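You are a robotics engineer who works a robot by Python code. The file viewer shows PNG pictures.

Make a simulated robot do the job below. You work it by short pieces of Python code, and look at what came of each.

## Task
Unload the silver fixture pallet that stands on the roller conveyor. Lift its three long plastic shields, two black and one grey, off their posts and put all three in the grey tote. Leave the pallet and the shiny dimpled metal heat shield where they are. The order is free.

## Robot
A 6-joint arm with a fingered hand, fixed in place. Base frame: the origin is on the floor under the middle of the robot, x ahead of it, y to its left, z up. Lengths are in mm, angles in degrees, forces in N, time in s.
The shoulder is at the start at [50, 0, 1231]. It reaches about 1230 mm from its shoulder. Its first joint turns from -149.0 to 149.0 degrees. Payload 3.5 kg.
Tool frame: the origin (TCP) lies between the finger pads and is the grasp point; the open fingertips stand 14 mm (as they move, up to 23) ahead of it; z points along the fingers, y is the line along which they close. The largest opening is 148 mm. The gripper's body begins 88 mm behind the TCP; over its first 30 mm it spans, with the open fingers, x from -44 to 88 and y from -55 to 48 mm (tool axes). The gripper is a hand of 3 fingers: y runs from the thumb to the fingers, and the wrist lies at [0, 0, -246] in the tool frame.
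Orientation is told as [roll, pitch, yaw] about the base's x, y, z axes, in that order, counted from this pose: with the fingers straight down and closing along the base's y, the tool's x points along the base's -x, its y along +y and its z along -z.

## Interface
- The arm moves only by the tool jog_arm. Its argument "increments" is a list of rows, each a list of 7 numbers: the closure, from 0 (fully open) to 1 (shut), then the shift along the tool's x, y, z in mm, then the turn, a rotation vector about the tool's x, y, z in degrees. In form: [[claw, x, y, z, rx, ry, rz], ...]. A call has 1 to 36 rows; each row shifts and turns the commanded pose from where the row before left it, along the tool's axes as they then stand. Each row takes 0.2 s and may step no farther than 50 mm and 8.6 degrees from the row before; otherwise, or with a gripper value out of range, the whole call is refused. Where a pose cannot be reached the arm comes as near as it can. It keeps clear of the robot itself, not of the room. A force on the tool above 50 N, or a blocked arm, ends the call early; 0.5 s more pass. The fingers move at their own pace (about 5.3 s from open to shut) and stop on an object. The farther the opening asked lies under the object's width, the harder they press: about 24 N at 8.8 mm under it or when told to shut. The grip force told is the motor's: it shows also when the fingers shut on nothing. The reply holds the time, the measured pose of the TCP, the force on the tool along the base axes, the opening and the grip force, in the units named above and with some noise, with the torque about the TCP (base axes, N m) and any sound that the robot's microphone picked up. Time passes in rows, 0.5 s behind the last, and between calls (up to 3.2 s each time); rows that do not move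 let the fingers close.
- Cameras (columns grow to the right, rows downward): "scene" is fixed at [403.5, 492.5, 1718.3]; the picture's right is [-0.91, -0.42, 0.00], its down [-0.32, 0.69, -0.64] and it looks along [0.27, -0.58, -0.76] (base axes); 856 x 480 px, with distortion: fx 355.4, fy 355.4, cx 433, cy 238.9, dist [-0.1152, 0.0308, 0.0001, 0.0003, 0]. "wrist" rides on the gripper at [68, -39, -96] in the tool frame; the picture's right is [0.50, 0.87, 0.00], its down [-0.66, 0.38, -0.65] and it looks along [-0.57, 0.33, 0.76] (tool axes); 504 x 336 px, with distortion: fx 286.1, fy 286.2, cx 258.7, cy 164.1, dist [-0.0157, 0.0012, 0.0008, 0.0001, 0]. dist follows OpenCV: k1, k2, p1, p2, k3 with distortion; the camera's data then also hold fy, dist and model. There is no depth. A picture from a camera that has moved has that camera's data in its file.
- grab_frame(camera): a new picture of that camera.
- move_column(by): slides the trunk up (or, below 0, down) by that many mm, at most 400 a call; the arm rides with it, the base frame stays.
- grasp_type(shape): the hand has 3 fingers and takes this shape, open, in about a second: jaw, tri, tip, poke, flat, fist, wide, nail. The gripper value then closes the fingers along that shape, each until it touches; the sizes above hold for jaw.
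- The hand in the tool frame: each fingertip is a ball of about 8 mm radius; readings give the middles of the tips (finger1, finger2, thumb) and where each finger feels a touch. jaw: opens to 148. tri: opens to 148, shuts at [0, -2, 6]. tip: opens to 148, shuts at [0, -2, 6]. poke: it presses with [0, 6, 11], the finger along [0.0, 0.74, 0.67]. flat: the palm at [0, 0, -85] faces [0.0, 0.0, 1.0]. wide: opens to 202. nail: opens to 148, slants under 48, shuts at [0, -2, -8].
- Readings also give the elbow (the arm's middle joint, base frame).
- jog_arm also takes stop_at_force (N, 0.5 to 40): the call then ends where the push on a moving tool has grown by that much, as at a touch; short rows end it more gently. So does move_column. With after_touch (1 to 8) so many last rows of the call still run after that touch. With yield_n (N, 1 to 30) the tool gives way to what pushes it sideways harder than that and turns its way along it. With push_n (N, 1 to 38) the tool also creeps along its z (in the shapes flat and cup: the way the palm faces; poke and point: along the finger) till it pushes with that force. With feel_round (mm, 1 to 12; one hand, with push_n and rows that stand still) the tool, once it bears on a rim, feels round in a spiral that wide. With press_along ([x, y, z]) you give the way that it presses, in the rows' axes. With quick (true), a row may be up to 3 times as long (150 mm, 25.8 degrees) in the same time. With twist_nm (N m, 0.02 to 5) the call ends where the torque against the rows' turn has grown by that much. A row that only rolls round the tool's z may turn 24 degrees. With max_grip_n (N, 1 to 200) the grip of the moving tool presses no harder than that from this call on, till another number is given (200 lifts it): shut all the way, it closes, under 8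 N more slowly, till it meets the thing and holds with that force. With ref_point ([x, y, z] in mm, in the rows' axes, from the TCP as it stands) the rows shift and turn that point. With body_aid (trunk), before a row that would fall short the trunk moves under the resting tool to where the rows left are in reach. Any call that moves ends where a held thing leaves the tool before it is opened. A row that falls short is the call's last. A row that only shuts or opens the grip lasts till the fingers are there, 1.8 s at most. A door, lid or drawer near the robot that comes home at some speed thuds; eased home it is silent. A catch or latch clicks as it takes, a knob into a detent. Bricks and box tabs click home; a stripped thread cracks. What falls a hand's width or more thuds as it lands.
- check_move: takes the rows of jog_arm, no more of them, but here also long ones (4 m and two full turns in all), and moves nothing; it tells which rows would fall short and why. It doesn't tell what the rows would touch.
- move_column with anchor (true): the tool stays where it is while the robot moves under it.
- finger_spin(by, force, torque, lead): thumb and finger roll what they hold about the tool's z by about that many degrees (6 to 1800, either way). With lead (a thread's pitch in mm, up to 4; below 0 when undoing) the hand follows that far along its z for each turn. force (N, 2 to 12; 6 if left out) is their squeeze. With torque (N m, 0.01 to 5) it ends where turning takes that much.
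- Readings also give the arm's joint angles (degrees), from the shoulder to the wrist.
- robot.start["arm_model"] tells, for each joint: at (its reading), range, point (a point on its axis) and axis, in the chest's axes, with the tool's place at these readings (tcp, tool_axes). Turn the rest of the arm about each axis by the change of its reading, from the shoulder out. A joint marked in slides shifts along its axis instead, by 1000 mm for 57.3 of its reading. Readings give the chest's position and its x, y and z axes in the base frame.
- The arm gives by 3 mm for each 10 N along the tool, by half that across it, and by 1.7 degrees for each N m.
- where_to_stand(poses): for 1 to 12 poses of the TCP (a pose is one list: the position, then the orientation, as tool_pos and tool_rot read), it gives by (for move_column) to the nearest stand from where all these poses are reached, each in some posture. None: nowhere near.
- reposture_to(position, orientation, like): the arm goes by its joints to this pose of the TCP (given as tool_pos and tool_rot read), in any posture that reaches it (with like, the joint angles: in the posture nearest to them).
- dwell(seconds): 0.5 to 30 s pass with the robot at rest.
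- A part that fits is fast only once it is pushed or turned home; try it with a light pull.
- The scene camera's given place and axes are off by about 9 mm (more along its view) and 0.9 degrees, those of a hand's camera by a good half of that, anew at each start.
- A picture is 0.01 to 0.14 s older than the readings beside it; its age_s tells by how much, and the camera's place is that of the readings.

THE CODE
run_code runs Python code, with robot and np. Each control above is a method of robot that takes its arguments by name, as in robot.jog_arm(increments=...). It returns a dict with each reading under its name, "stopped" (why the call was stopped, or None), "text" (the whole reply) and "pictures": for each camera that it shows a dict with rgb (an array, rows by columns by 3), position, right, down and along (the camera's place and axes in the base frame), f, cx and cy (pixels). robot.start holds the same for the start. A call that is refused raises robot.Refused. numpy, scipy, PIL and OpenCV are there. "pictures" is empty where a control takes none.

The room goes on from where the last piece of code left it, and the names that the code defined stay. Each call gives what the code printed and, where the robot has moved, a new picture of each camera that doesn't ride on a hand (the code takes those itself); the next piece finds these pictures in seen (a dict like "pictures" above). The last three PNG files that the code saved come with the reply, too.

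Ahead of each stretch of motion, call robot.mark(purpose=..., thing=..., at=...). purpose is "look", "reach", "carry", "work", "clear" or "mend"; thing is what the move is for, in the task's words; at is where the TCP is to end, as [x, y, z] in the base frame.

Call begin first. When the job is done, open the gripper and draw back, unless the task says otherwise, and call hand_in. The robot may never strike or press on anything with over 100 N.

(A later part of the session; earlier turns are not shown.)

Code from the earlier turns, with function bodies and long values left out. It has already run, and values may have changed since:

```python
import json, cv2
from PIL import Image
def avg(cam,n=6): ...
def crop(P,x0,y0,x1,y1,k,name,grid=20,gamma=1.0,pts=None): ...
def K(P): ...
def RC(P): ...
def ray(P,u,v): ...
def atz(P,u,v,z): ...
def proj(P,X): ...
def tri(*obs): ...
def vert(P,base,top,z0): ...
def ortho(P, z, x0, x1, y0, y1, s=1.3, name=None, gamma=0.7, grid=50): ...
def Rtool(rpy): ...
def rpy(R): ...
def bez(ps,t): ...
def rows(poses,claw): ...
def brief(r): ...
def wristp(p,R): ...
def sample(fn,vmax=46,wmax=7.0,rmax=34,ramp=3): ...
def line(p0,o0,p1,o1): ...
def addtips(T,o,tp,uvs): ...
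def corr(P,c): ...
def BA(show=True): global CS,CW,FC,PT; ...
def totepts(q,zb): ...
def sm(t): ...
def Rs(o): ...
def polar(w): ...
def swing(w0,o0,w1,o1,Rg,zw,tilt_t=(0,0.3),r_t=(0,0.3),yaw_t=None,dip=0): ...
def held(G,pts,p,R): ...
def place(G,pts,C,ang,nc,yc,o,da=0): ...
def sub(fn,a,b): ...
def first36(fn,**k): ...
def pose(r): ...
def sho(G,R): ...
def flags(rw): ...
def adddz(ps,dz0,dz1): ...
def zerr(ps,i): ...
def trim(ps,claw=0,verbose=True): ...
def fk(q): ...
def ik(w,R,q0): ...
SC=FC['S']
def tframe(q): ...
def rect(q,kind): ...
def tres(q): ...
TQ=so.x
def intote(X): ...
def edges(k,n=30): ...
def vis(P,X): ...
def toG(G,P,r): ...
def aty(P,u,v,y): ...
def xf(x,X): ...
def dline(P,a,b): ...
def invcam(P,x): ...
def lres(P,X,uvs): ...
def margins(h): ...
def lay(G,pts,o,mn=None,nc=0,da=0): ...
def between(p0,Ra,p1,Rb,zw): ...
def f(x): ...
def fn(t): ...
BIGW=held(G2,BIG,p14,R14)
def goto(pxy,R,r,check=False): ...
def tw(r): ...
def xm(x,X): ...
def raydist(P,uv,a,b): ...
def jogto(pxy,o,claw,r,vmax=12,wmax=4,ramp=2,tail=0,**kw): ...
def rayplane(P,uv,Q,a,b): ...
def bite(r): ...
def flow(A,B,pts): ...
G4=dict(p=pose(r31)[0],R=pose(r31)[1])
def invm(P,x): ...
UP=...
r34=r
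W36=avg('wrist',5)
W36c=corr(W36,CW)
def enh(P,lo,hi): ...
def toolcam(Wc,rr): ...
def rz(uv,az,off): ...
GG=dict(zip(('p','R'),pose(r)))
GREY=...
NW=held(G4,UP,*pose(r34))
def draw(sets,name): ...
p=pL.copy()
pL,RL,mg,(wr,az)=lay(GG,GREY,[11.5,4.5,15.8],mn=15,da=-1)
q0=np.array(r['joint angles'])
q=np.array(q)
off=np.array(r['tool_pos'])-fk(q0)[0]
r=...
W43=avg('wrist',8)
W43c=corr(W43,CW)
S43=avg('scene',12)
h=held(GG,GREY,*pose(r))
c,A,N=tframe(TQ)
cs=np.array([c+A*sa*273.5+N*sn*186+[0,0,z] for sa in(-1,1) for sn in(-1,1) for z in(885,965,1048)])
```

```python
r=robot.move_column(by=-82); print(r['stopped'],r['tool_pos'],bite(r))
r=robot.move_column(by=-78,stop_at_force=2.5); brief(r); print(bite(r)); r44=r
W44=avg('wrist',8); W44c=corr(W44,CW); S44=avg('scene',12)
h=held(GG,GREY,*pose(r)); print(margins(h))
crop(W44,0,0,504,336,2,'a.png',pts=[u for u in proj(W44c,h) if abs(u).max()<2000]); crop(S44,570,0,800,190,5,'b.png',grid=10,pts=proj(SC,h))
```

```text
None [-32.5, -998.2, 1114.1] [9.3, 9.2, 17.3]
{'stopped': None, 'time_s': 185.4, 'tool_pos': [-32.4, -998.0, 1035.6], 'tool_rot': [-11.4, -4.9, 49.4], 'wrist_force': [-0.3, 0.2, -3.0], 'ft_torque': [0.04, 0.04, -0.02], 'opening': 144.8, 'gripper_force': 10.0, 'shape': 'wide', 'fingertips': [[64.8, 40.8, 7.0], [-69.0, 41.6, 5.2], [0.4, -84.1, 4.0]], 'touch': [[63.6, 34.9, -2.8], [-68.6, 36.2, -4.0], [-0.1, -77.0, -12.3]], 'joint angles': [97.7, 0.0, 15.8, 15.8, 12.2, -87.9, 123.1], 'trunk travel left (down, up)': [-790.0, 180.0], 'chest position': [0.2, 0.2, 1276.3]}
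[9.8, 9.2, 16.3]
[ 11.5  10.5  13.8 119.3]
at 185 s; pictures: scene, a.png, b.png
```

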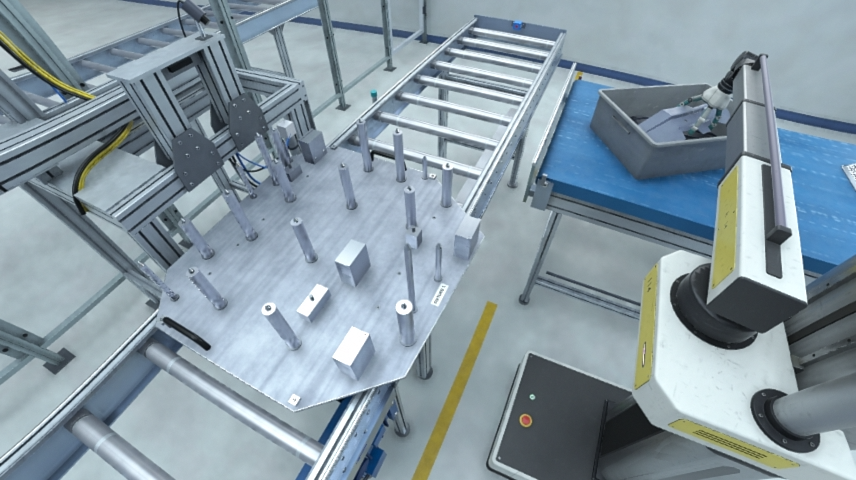

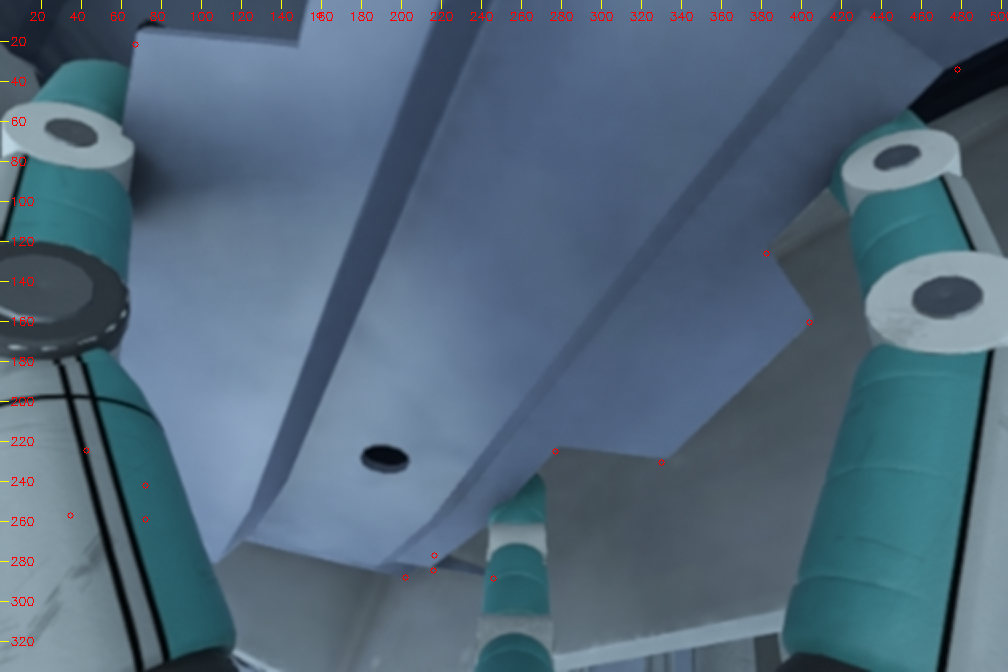

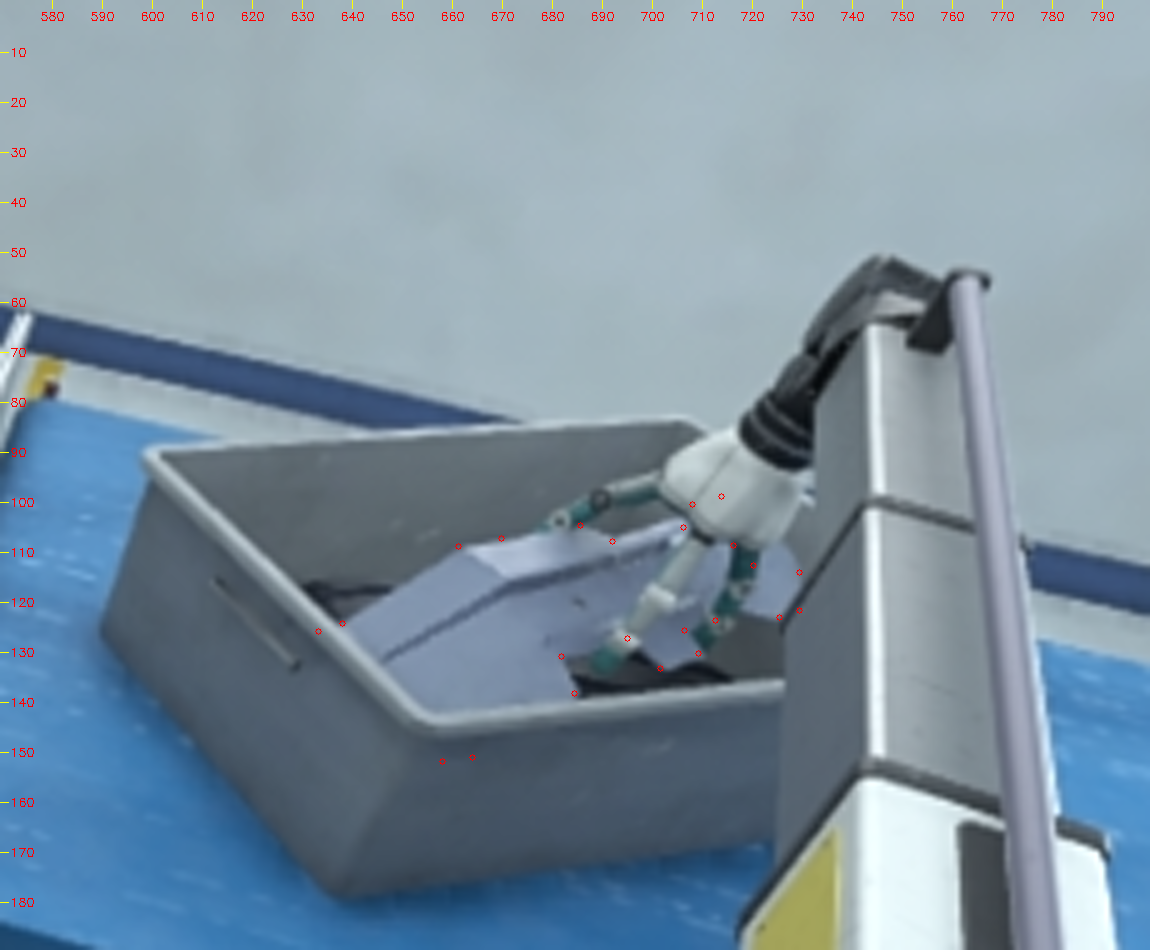

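```python
r=robot.move_column(by=-100,stop_at_force=2.5); brief(r); print(r['text'][:400]); print(bite(r)); r45=r
W45=avg('wrist',8); W45c=corr(W45,CW); S45=avg('scene',12)
h=held(GG,GREY,*pose(r)); print(margins(h),h[:,2].round())
crop(W45,0,0,504,336,2,'a.png'); crop(S45,570,0,800,190,5,'b.png',grid=10,pts=proj(SC,h))
```

```text
{'stopped': 'the force on the tool changed by as much as was asked; the commanded pose is now the measured one', 'time_s': 190.7, 'tool_pos': [-33.0, -1000.0, 957.7], 'tool_rot': [-11.4, -5.1, 49.6], 'wrist_force': [0.1, -0.3, -1.1], 'ft_torque': [0.2, -0.06, 0.03], 'opening': 144.7, 'gripper_force': 10.1, 'shape': 'wide', 'fingertips': [[64.8, 40.8, 7.0], [-69.2, 42.5, 4.7], [0.4, -84.1, 4.0]], 'touch': [[63.8, 35.6, 0.3], [-69.7, 37.1, -4.0], [0.1, -76.8, -11.4]], 'joint angles': [97.7, 0.0, 15.9, 15.9, 12.4, -88.2, 123.1], 'trunk travel left (down, up)': [-713.0, 257.0], 'chest position': [-0.1, -1.3, 1198.0]}
time_s: 190.7
tool_pos: [-33.0, -1000.0, 957.7]
tool_rot: [-11.4, -5.1, 49.6]
wrist_force: [0.1, -0.3, -1.1]
ft_torque: [0.2, -0.06, 0.03]
opening: 144.7
gripper_force: 10.1
shape: wide
fingertips: [[64.8, 40.8, 7.0], [-69.2, 42.5, 4.7], [0.4, -84.1, 4.0]]
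touch: [[63.8, 35.6, 0.3], [-69.7, 37.1, -4.0], [0.1, -76.8, -11.4]]
joint angles: [97.7, 0.0, 15.9, 15.9, 12.4, -88.2, 123.1]
elbow: [-69.7, -
[6.7, 8.7, 15.4]
[ 13.    9.3  14.2 117.3] [944. 942. 994. 994. 983. 977. 971. 972. 963. 915. 910. 940. 939. 944.
 948. 950. 945. 949. 959. 964. 951. 913. 916.]
at 191 s; pictures: scene, a.png, b.png
```

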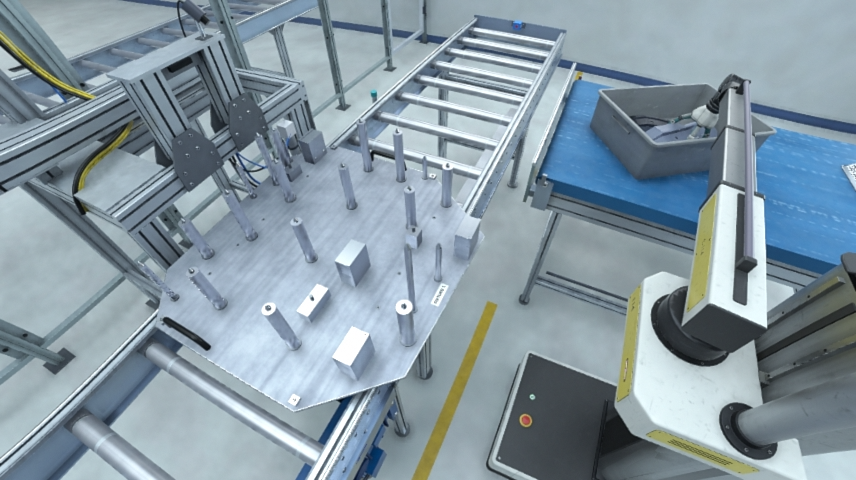

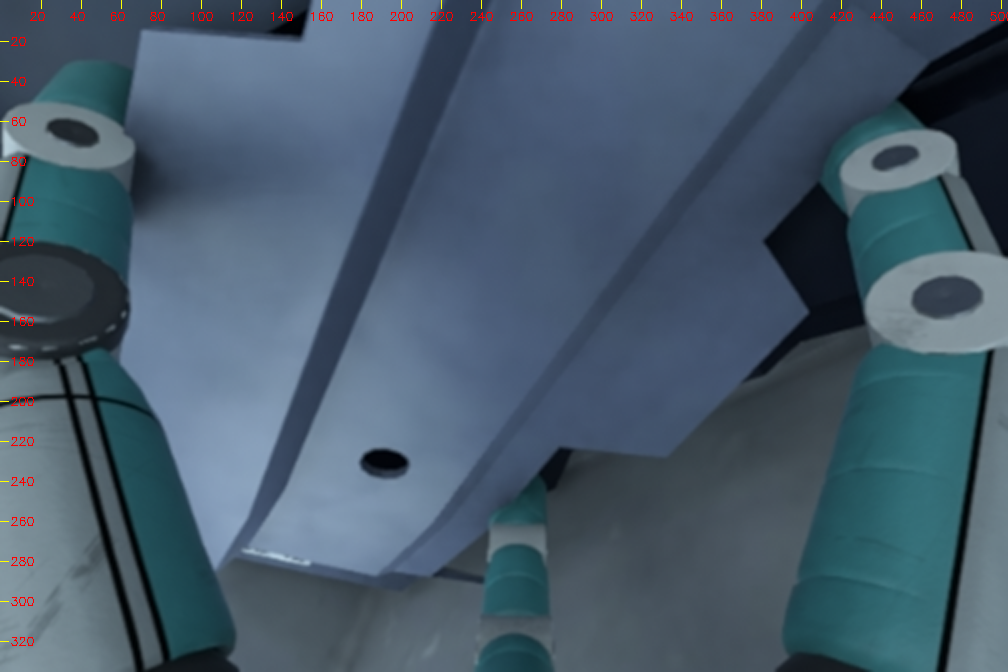

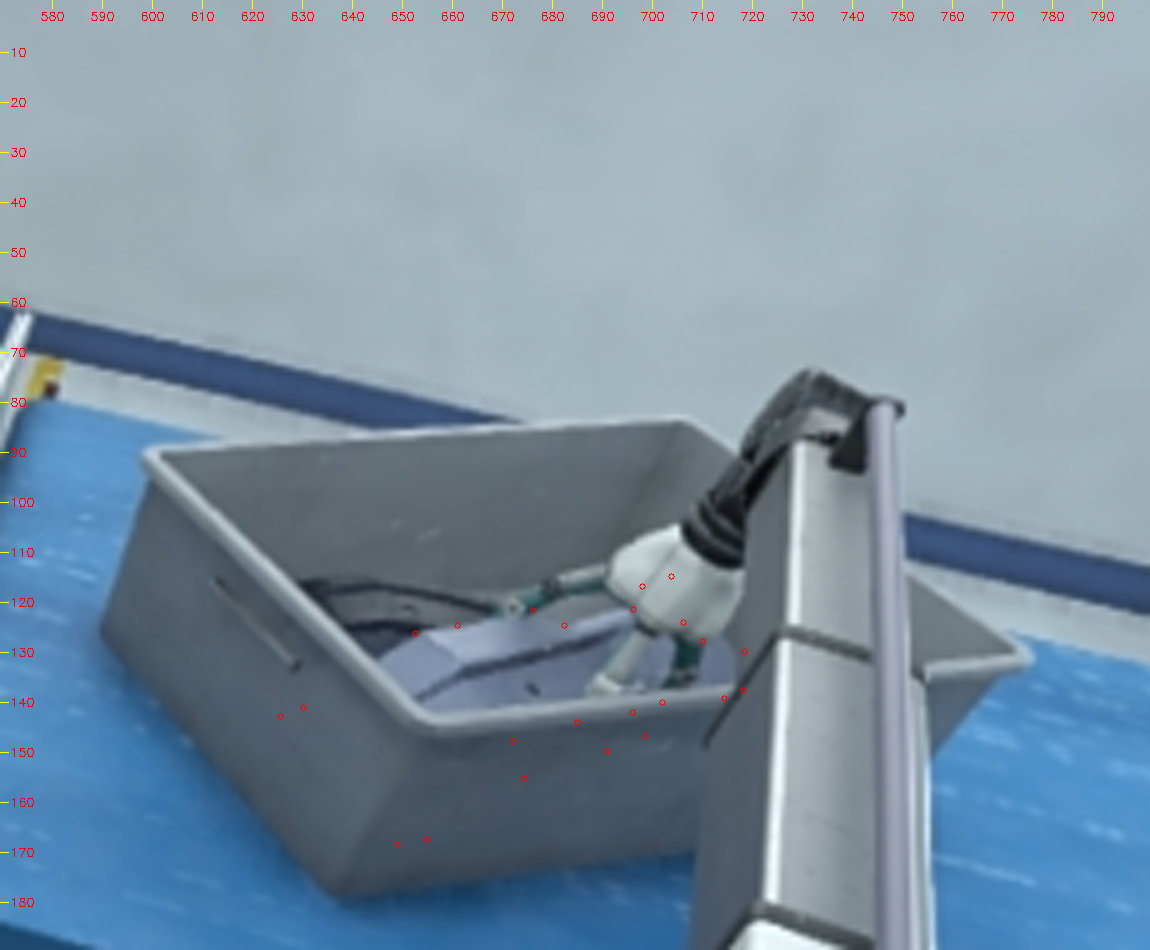

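```python
robot.mark(purpose='clear',thing='grey shield',at=[-33,-1000,1180])
r=robot.jog_arm(increments=[[0.11,0,0,0,0,0,0]]); brief(r); r46=r
W46=avg('wrist',8); S46=avg('scene',8)
crop(W46,0,0,504,336,2,'a.png',gamma=0.8); crop(S46,570,40,800,190,5,'b.png',grid=10)
```

```text
{'stopped': None, 'time_s': 192.6, 'tool_pos': [-32.9, -1000.2, 957.8], 'tool_rot': [-11.3, -5.1, 49.7], 'wrist_force': [0.0, -1.1, 1.0], 'mean force': [-0.04, 0.01, -0.36], 'ft_torque': [-0.08, 0.11, 0.06], 'opening': 180.3, 'gripper_force': 0.1, 'shape': 'wide', 'fingertips': [[85.9, 49.6, -5.1], [-84.8, 49.1, -4.6], [-0.5, -97.3, -3.8]], 'touch': [[90.9, 56.0, -0.7], None, None], 'joint angles': [97.7, 0.0, 15.9, 15.9, 12.3, -88.2, 123.0], "joints allow a turn about the tool's z of": [50.0, -290.0], 'trunk travel left (down, up)': [-713.0, 257.0], 'chest position': [-0.0, -1.0, 1198.0]}
at 193 s; pictures: scene, a.png, b.png
```

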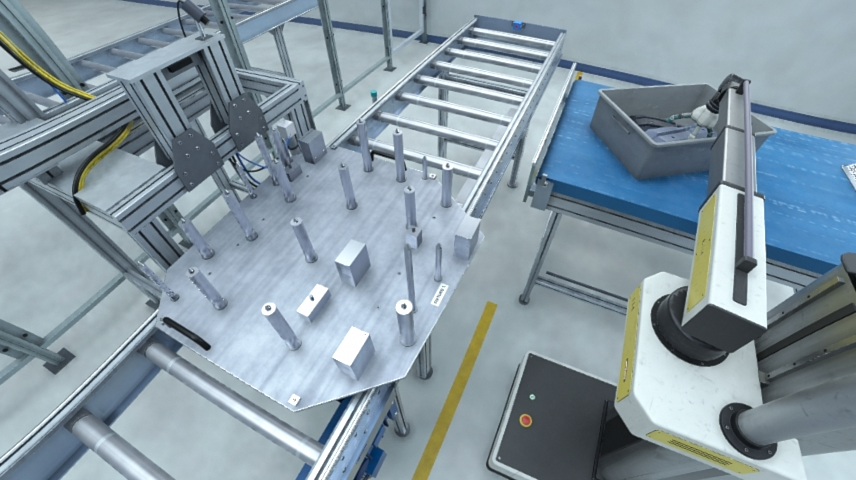

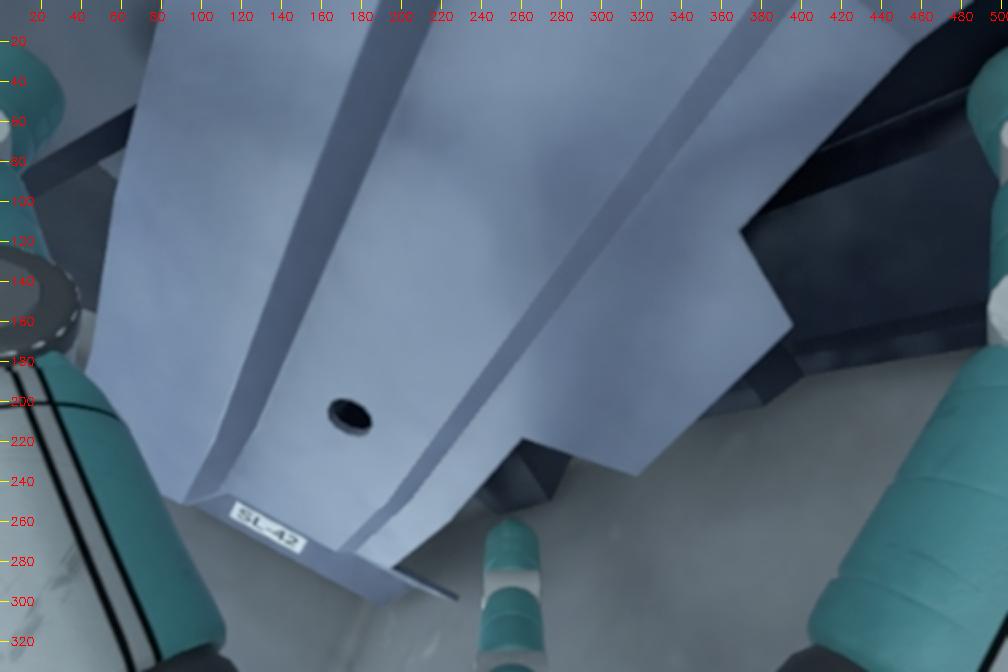

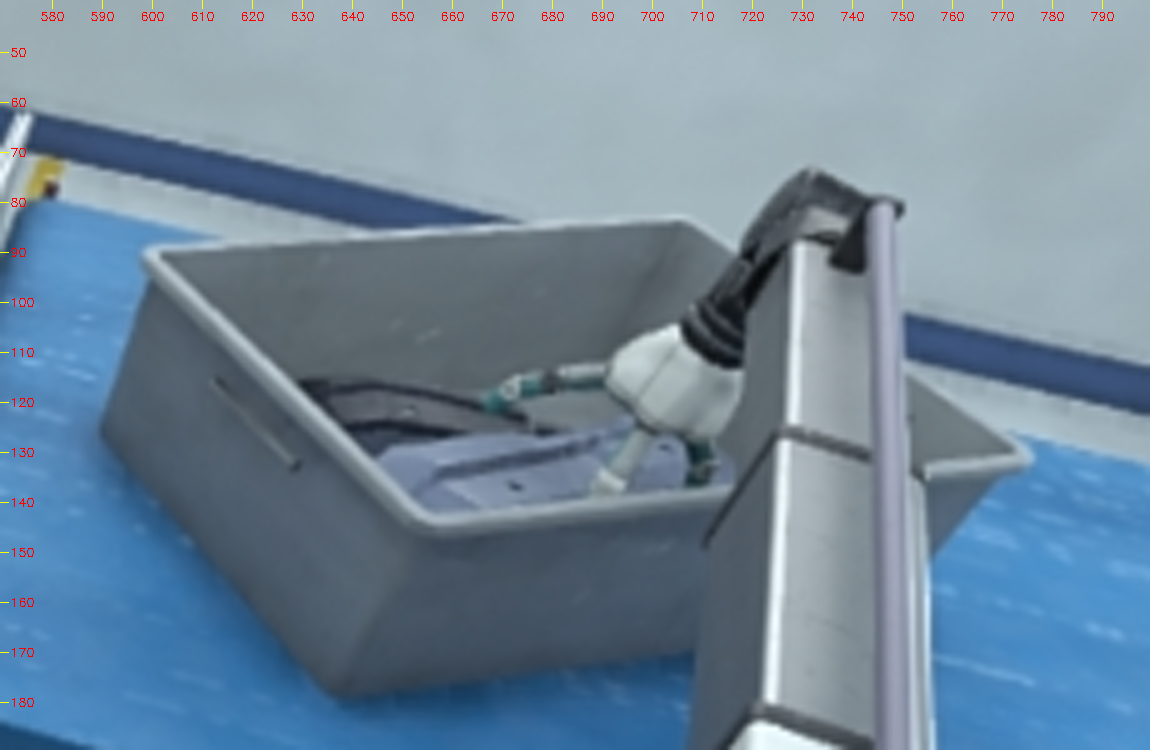

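```python
r=robot.move_column(by=230); brief(r); r47=r
W47=avg('wrist',8); W47c=corr(W47,CW); S47=avg('scene',12)
crop(W47,0,0,504,336,2,'a.png',gamma=0.8); crop(S47,570,20,856,230,4,'b.png',grid=10)
S0=robot.start['pictures']['scene']['rgb']
d=np.abs(cv2.GaussianBlur(S47['rgb'],(3,3),0).astype(int)-cv2.GaussianBlur(np.asarray(S0,np.uint8),(3,3),0).astype(int)).max(2)
Image.fromarray(np.vstack([np.asarray(S0,np.uint8),np.dstack([np.clip(d*4,0,255).astype(np.uint8)]*3)])).save('c.png')
```

```text
{'stopped': None, 'time_s': 195.7, 'tool_pos': [-32.5, -998.8, 1187.4], 'tool_rot': [-11.2, -5.3, 49.5], 'wrist_force': [0.4, 1.2, 1.0], 'ft_torque': [0.01, 0.01, -0.01], 'opening': 178.9, 'gripper_force': 0.1, 'shape': 'wide', 'fingertips': [[85.4, 49.0, -3.5], [-84.8, 49.1, -4.6], [-0.5, -97.3, -3.8]], 'joint angles': [97.7, 0.0, 15.9, 15.9, 12.4, -88.2, 123.1], 'trunk travel left (down, up)': [-943.0, 27.0], 'chest position': [0.8, 0.0, 1426.9]}
at 196 s; pictures: scene, a.png, b.png, c.png
```

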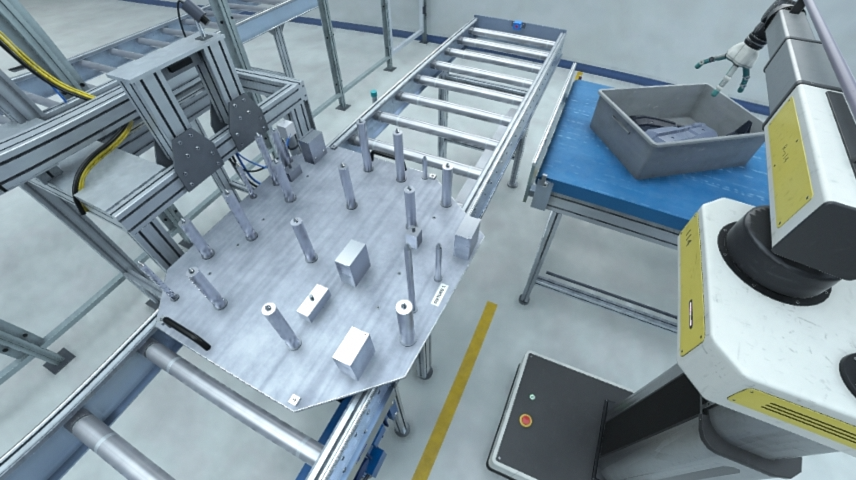

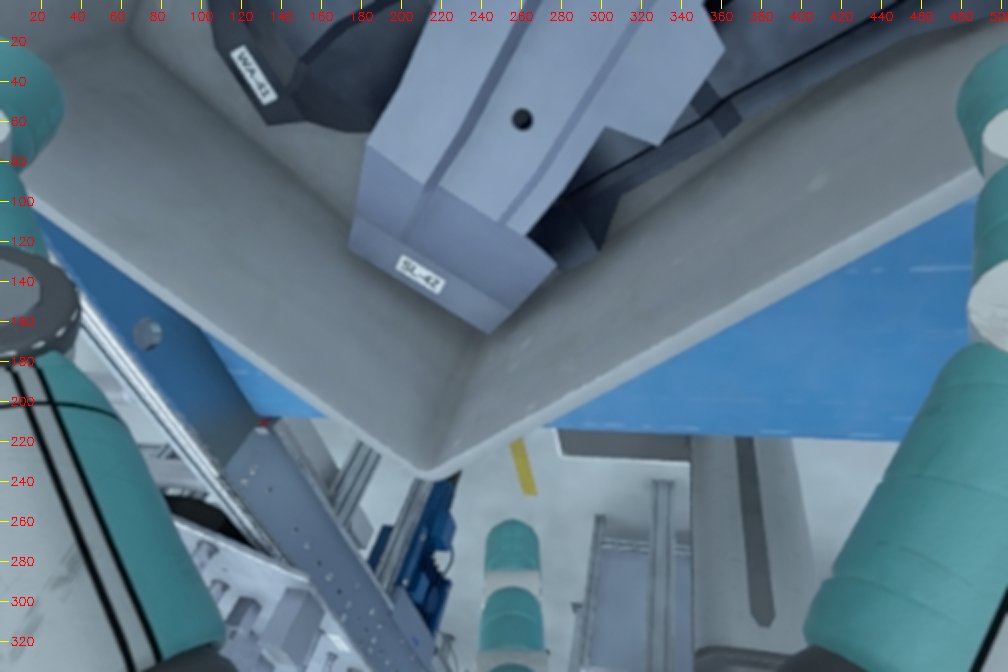

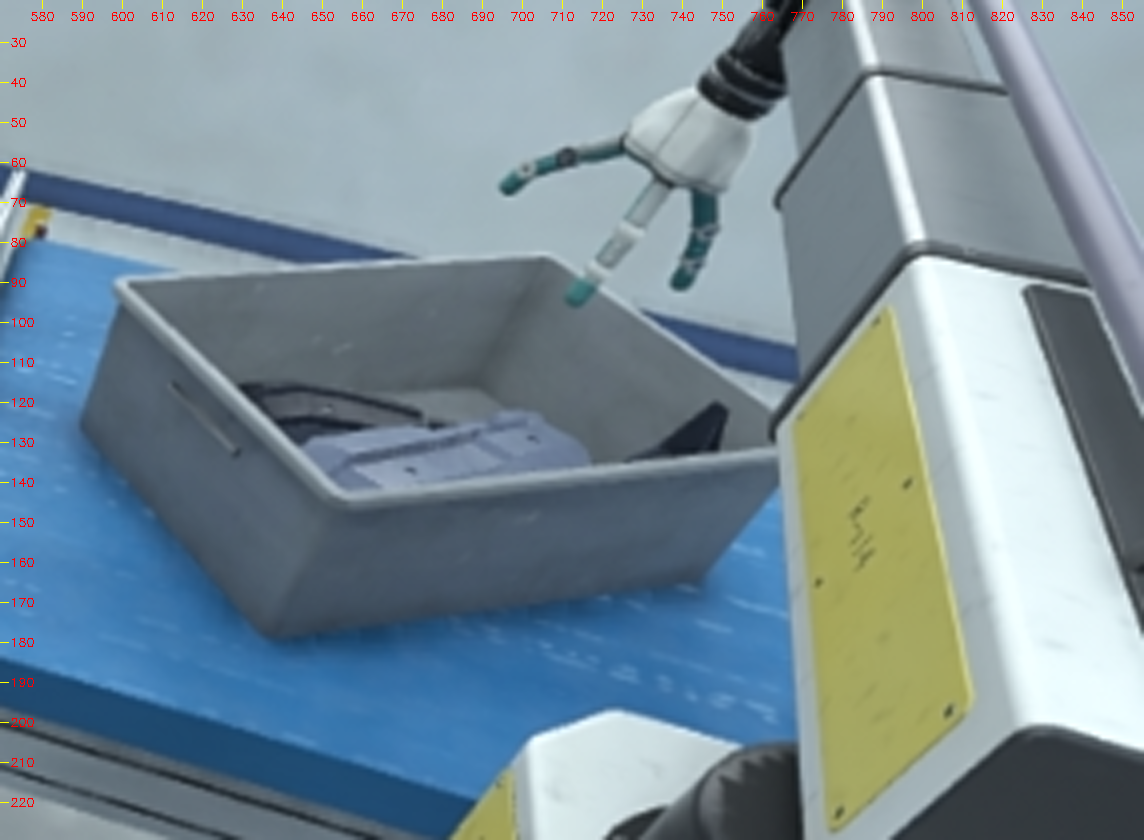

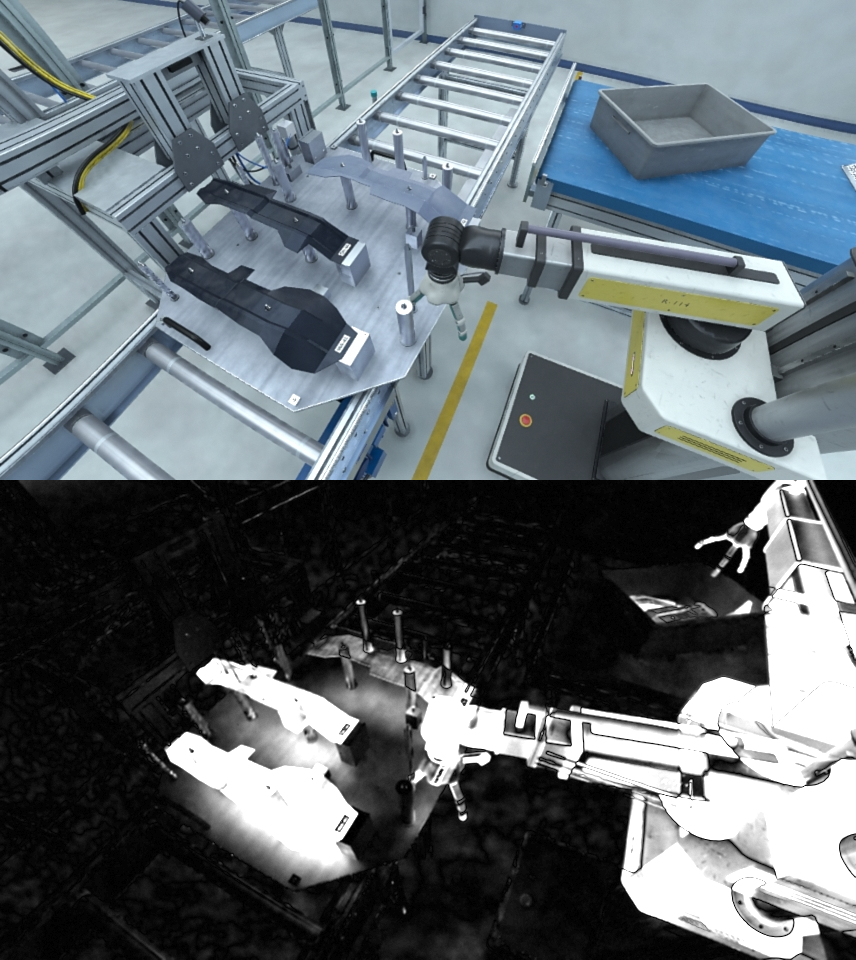

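```python
S48=avg('scene',16)
crop(S48,690,95,780,150,12,'a.png',grid=10)
c,A,N=tframe(TQ)
for uv in [(748.5,120),(751.3,122)]:
    o,d=ray(SC,*uv)
    for a in(-235,-250,-260,-272):
        X=o+d*((a-(o-c)@A)/(d@A)); print(uv,intote(X).round(0))
print('as held at r34',proj(SC,NW[:2]).round(1),proj(SC,NW[10:13]).round(1))
g0=cv2.cvtColor(np.asarray(S0,np.uint8),cv2.COLOR_RGB2GRAY); g1=cv2.cvtColor(S48['rgb'],cv2.COLOR_RGB2GRAY)
pts=np.float32([[295,400],[404,306],[398,131],[447,167],[361,122],[208,346],[600,90],[655,144],[706,84]])
p1,st,er=cv2.calcOpticalFlowPyrLK(g0,g1,pts,None,winSize=(13,13),maxLevel=0); print((p1-pts).round(2).tolist())
print('change since last picture in tote',np.abs(S48['rgb'][85:150,600:765].astype(int)-S47['rgb'][85:150,600:765]).max())
```

```text
(748.5, 120) [[-235.  105. 1044.]]
(748.5, 120) [[-250.   96. 1037.]]
(748.5, 120) [[-260.   90. 1033.]]
(748.5, 120) [[-272.   83. 1027.]]
(751.3, 122) [[-235.  120. 1044.]]
(751.3, 122) [[-250.  111. 1037.]]
(751.3, 122) [[-260.  105. 1033.]]
(751.3, 122) [[-272.   97. 1027.]]
as held at r34 [[746.1 118.7]
 [749.8 121.7]] [[742.3 137.8]
 [732.3 129.8]
 [699.1 135.1]]
[[0.09000000357627869, -0.17000000178813934], [-0.0, -0.029999999329447746], [-0.07000000029802322, -0.12999999523162842], [0.07999999821186066, 0.10000000149011612], [-0.11999999731779099, -0.019999999552965164], [-0.3100000023841858, -0.09000000357627869], [-0.09000000357627869, -0.029999999329447746], [-0.12999999523162842, 0.0], [0.09000000357627869, -0.029999999329447746]]
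change since last picture in tote 2
at 196 s; pictures: a.png
```

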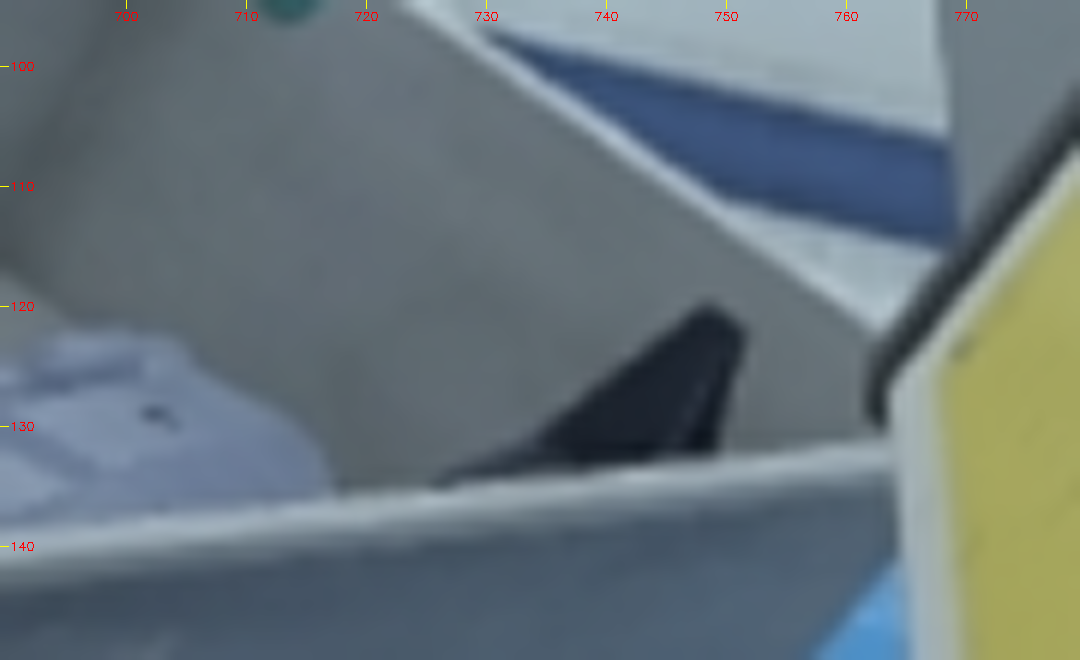

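Request:
hand_in()

```text
Handed in.
```

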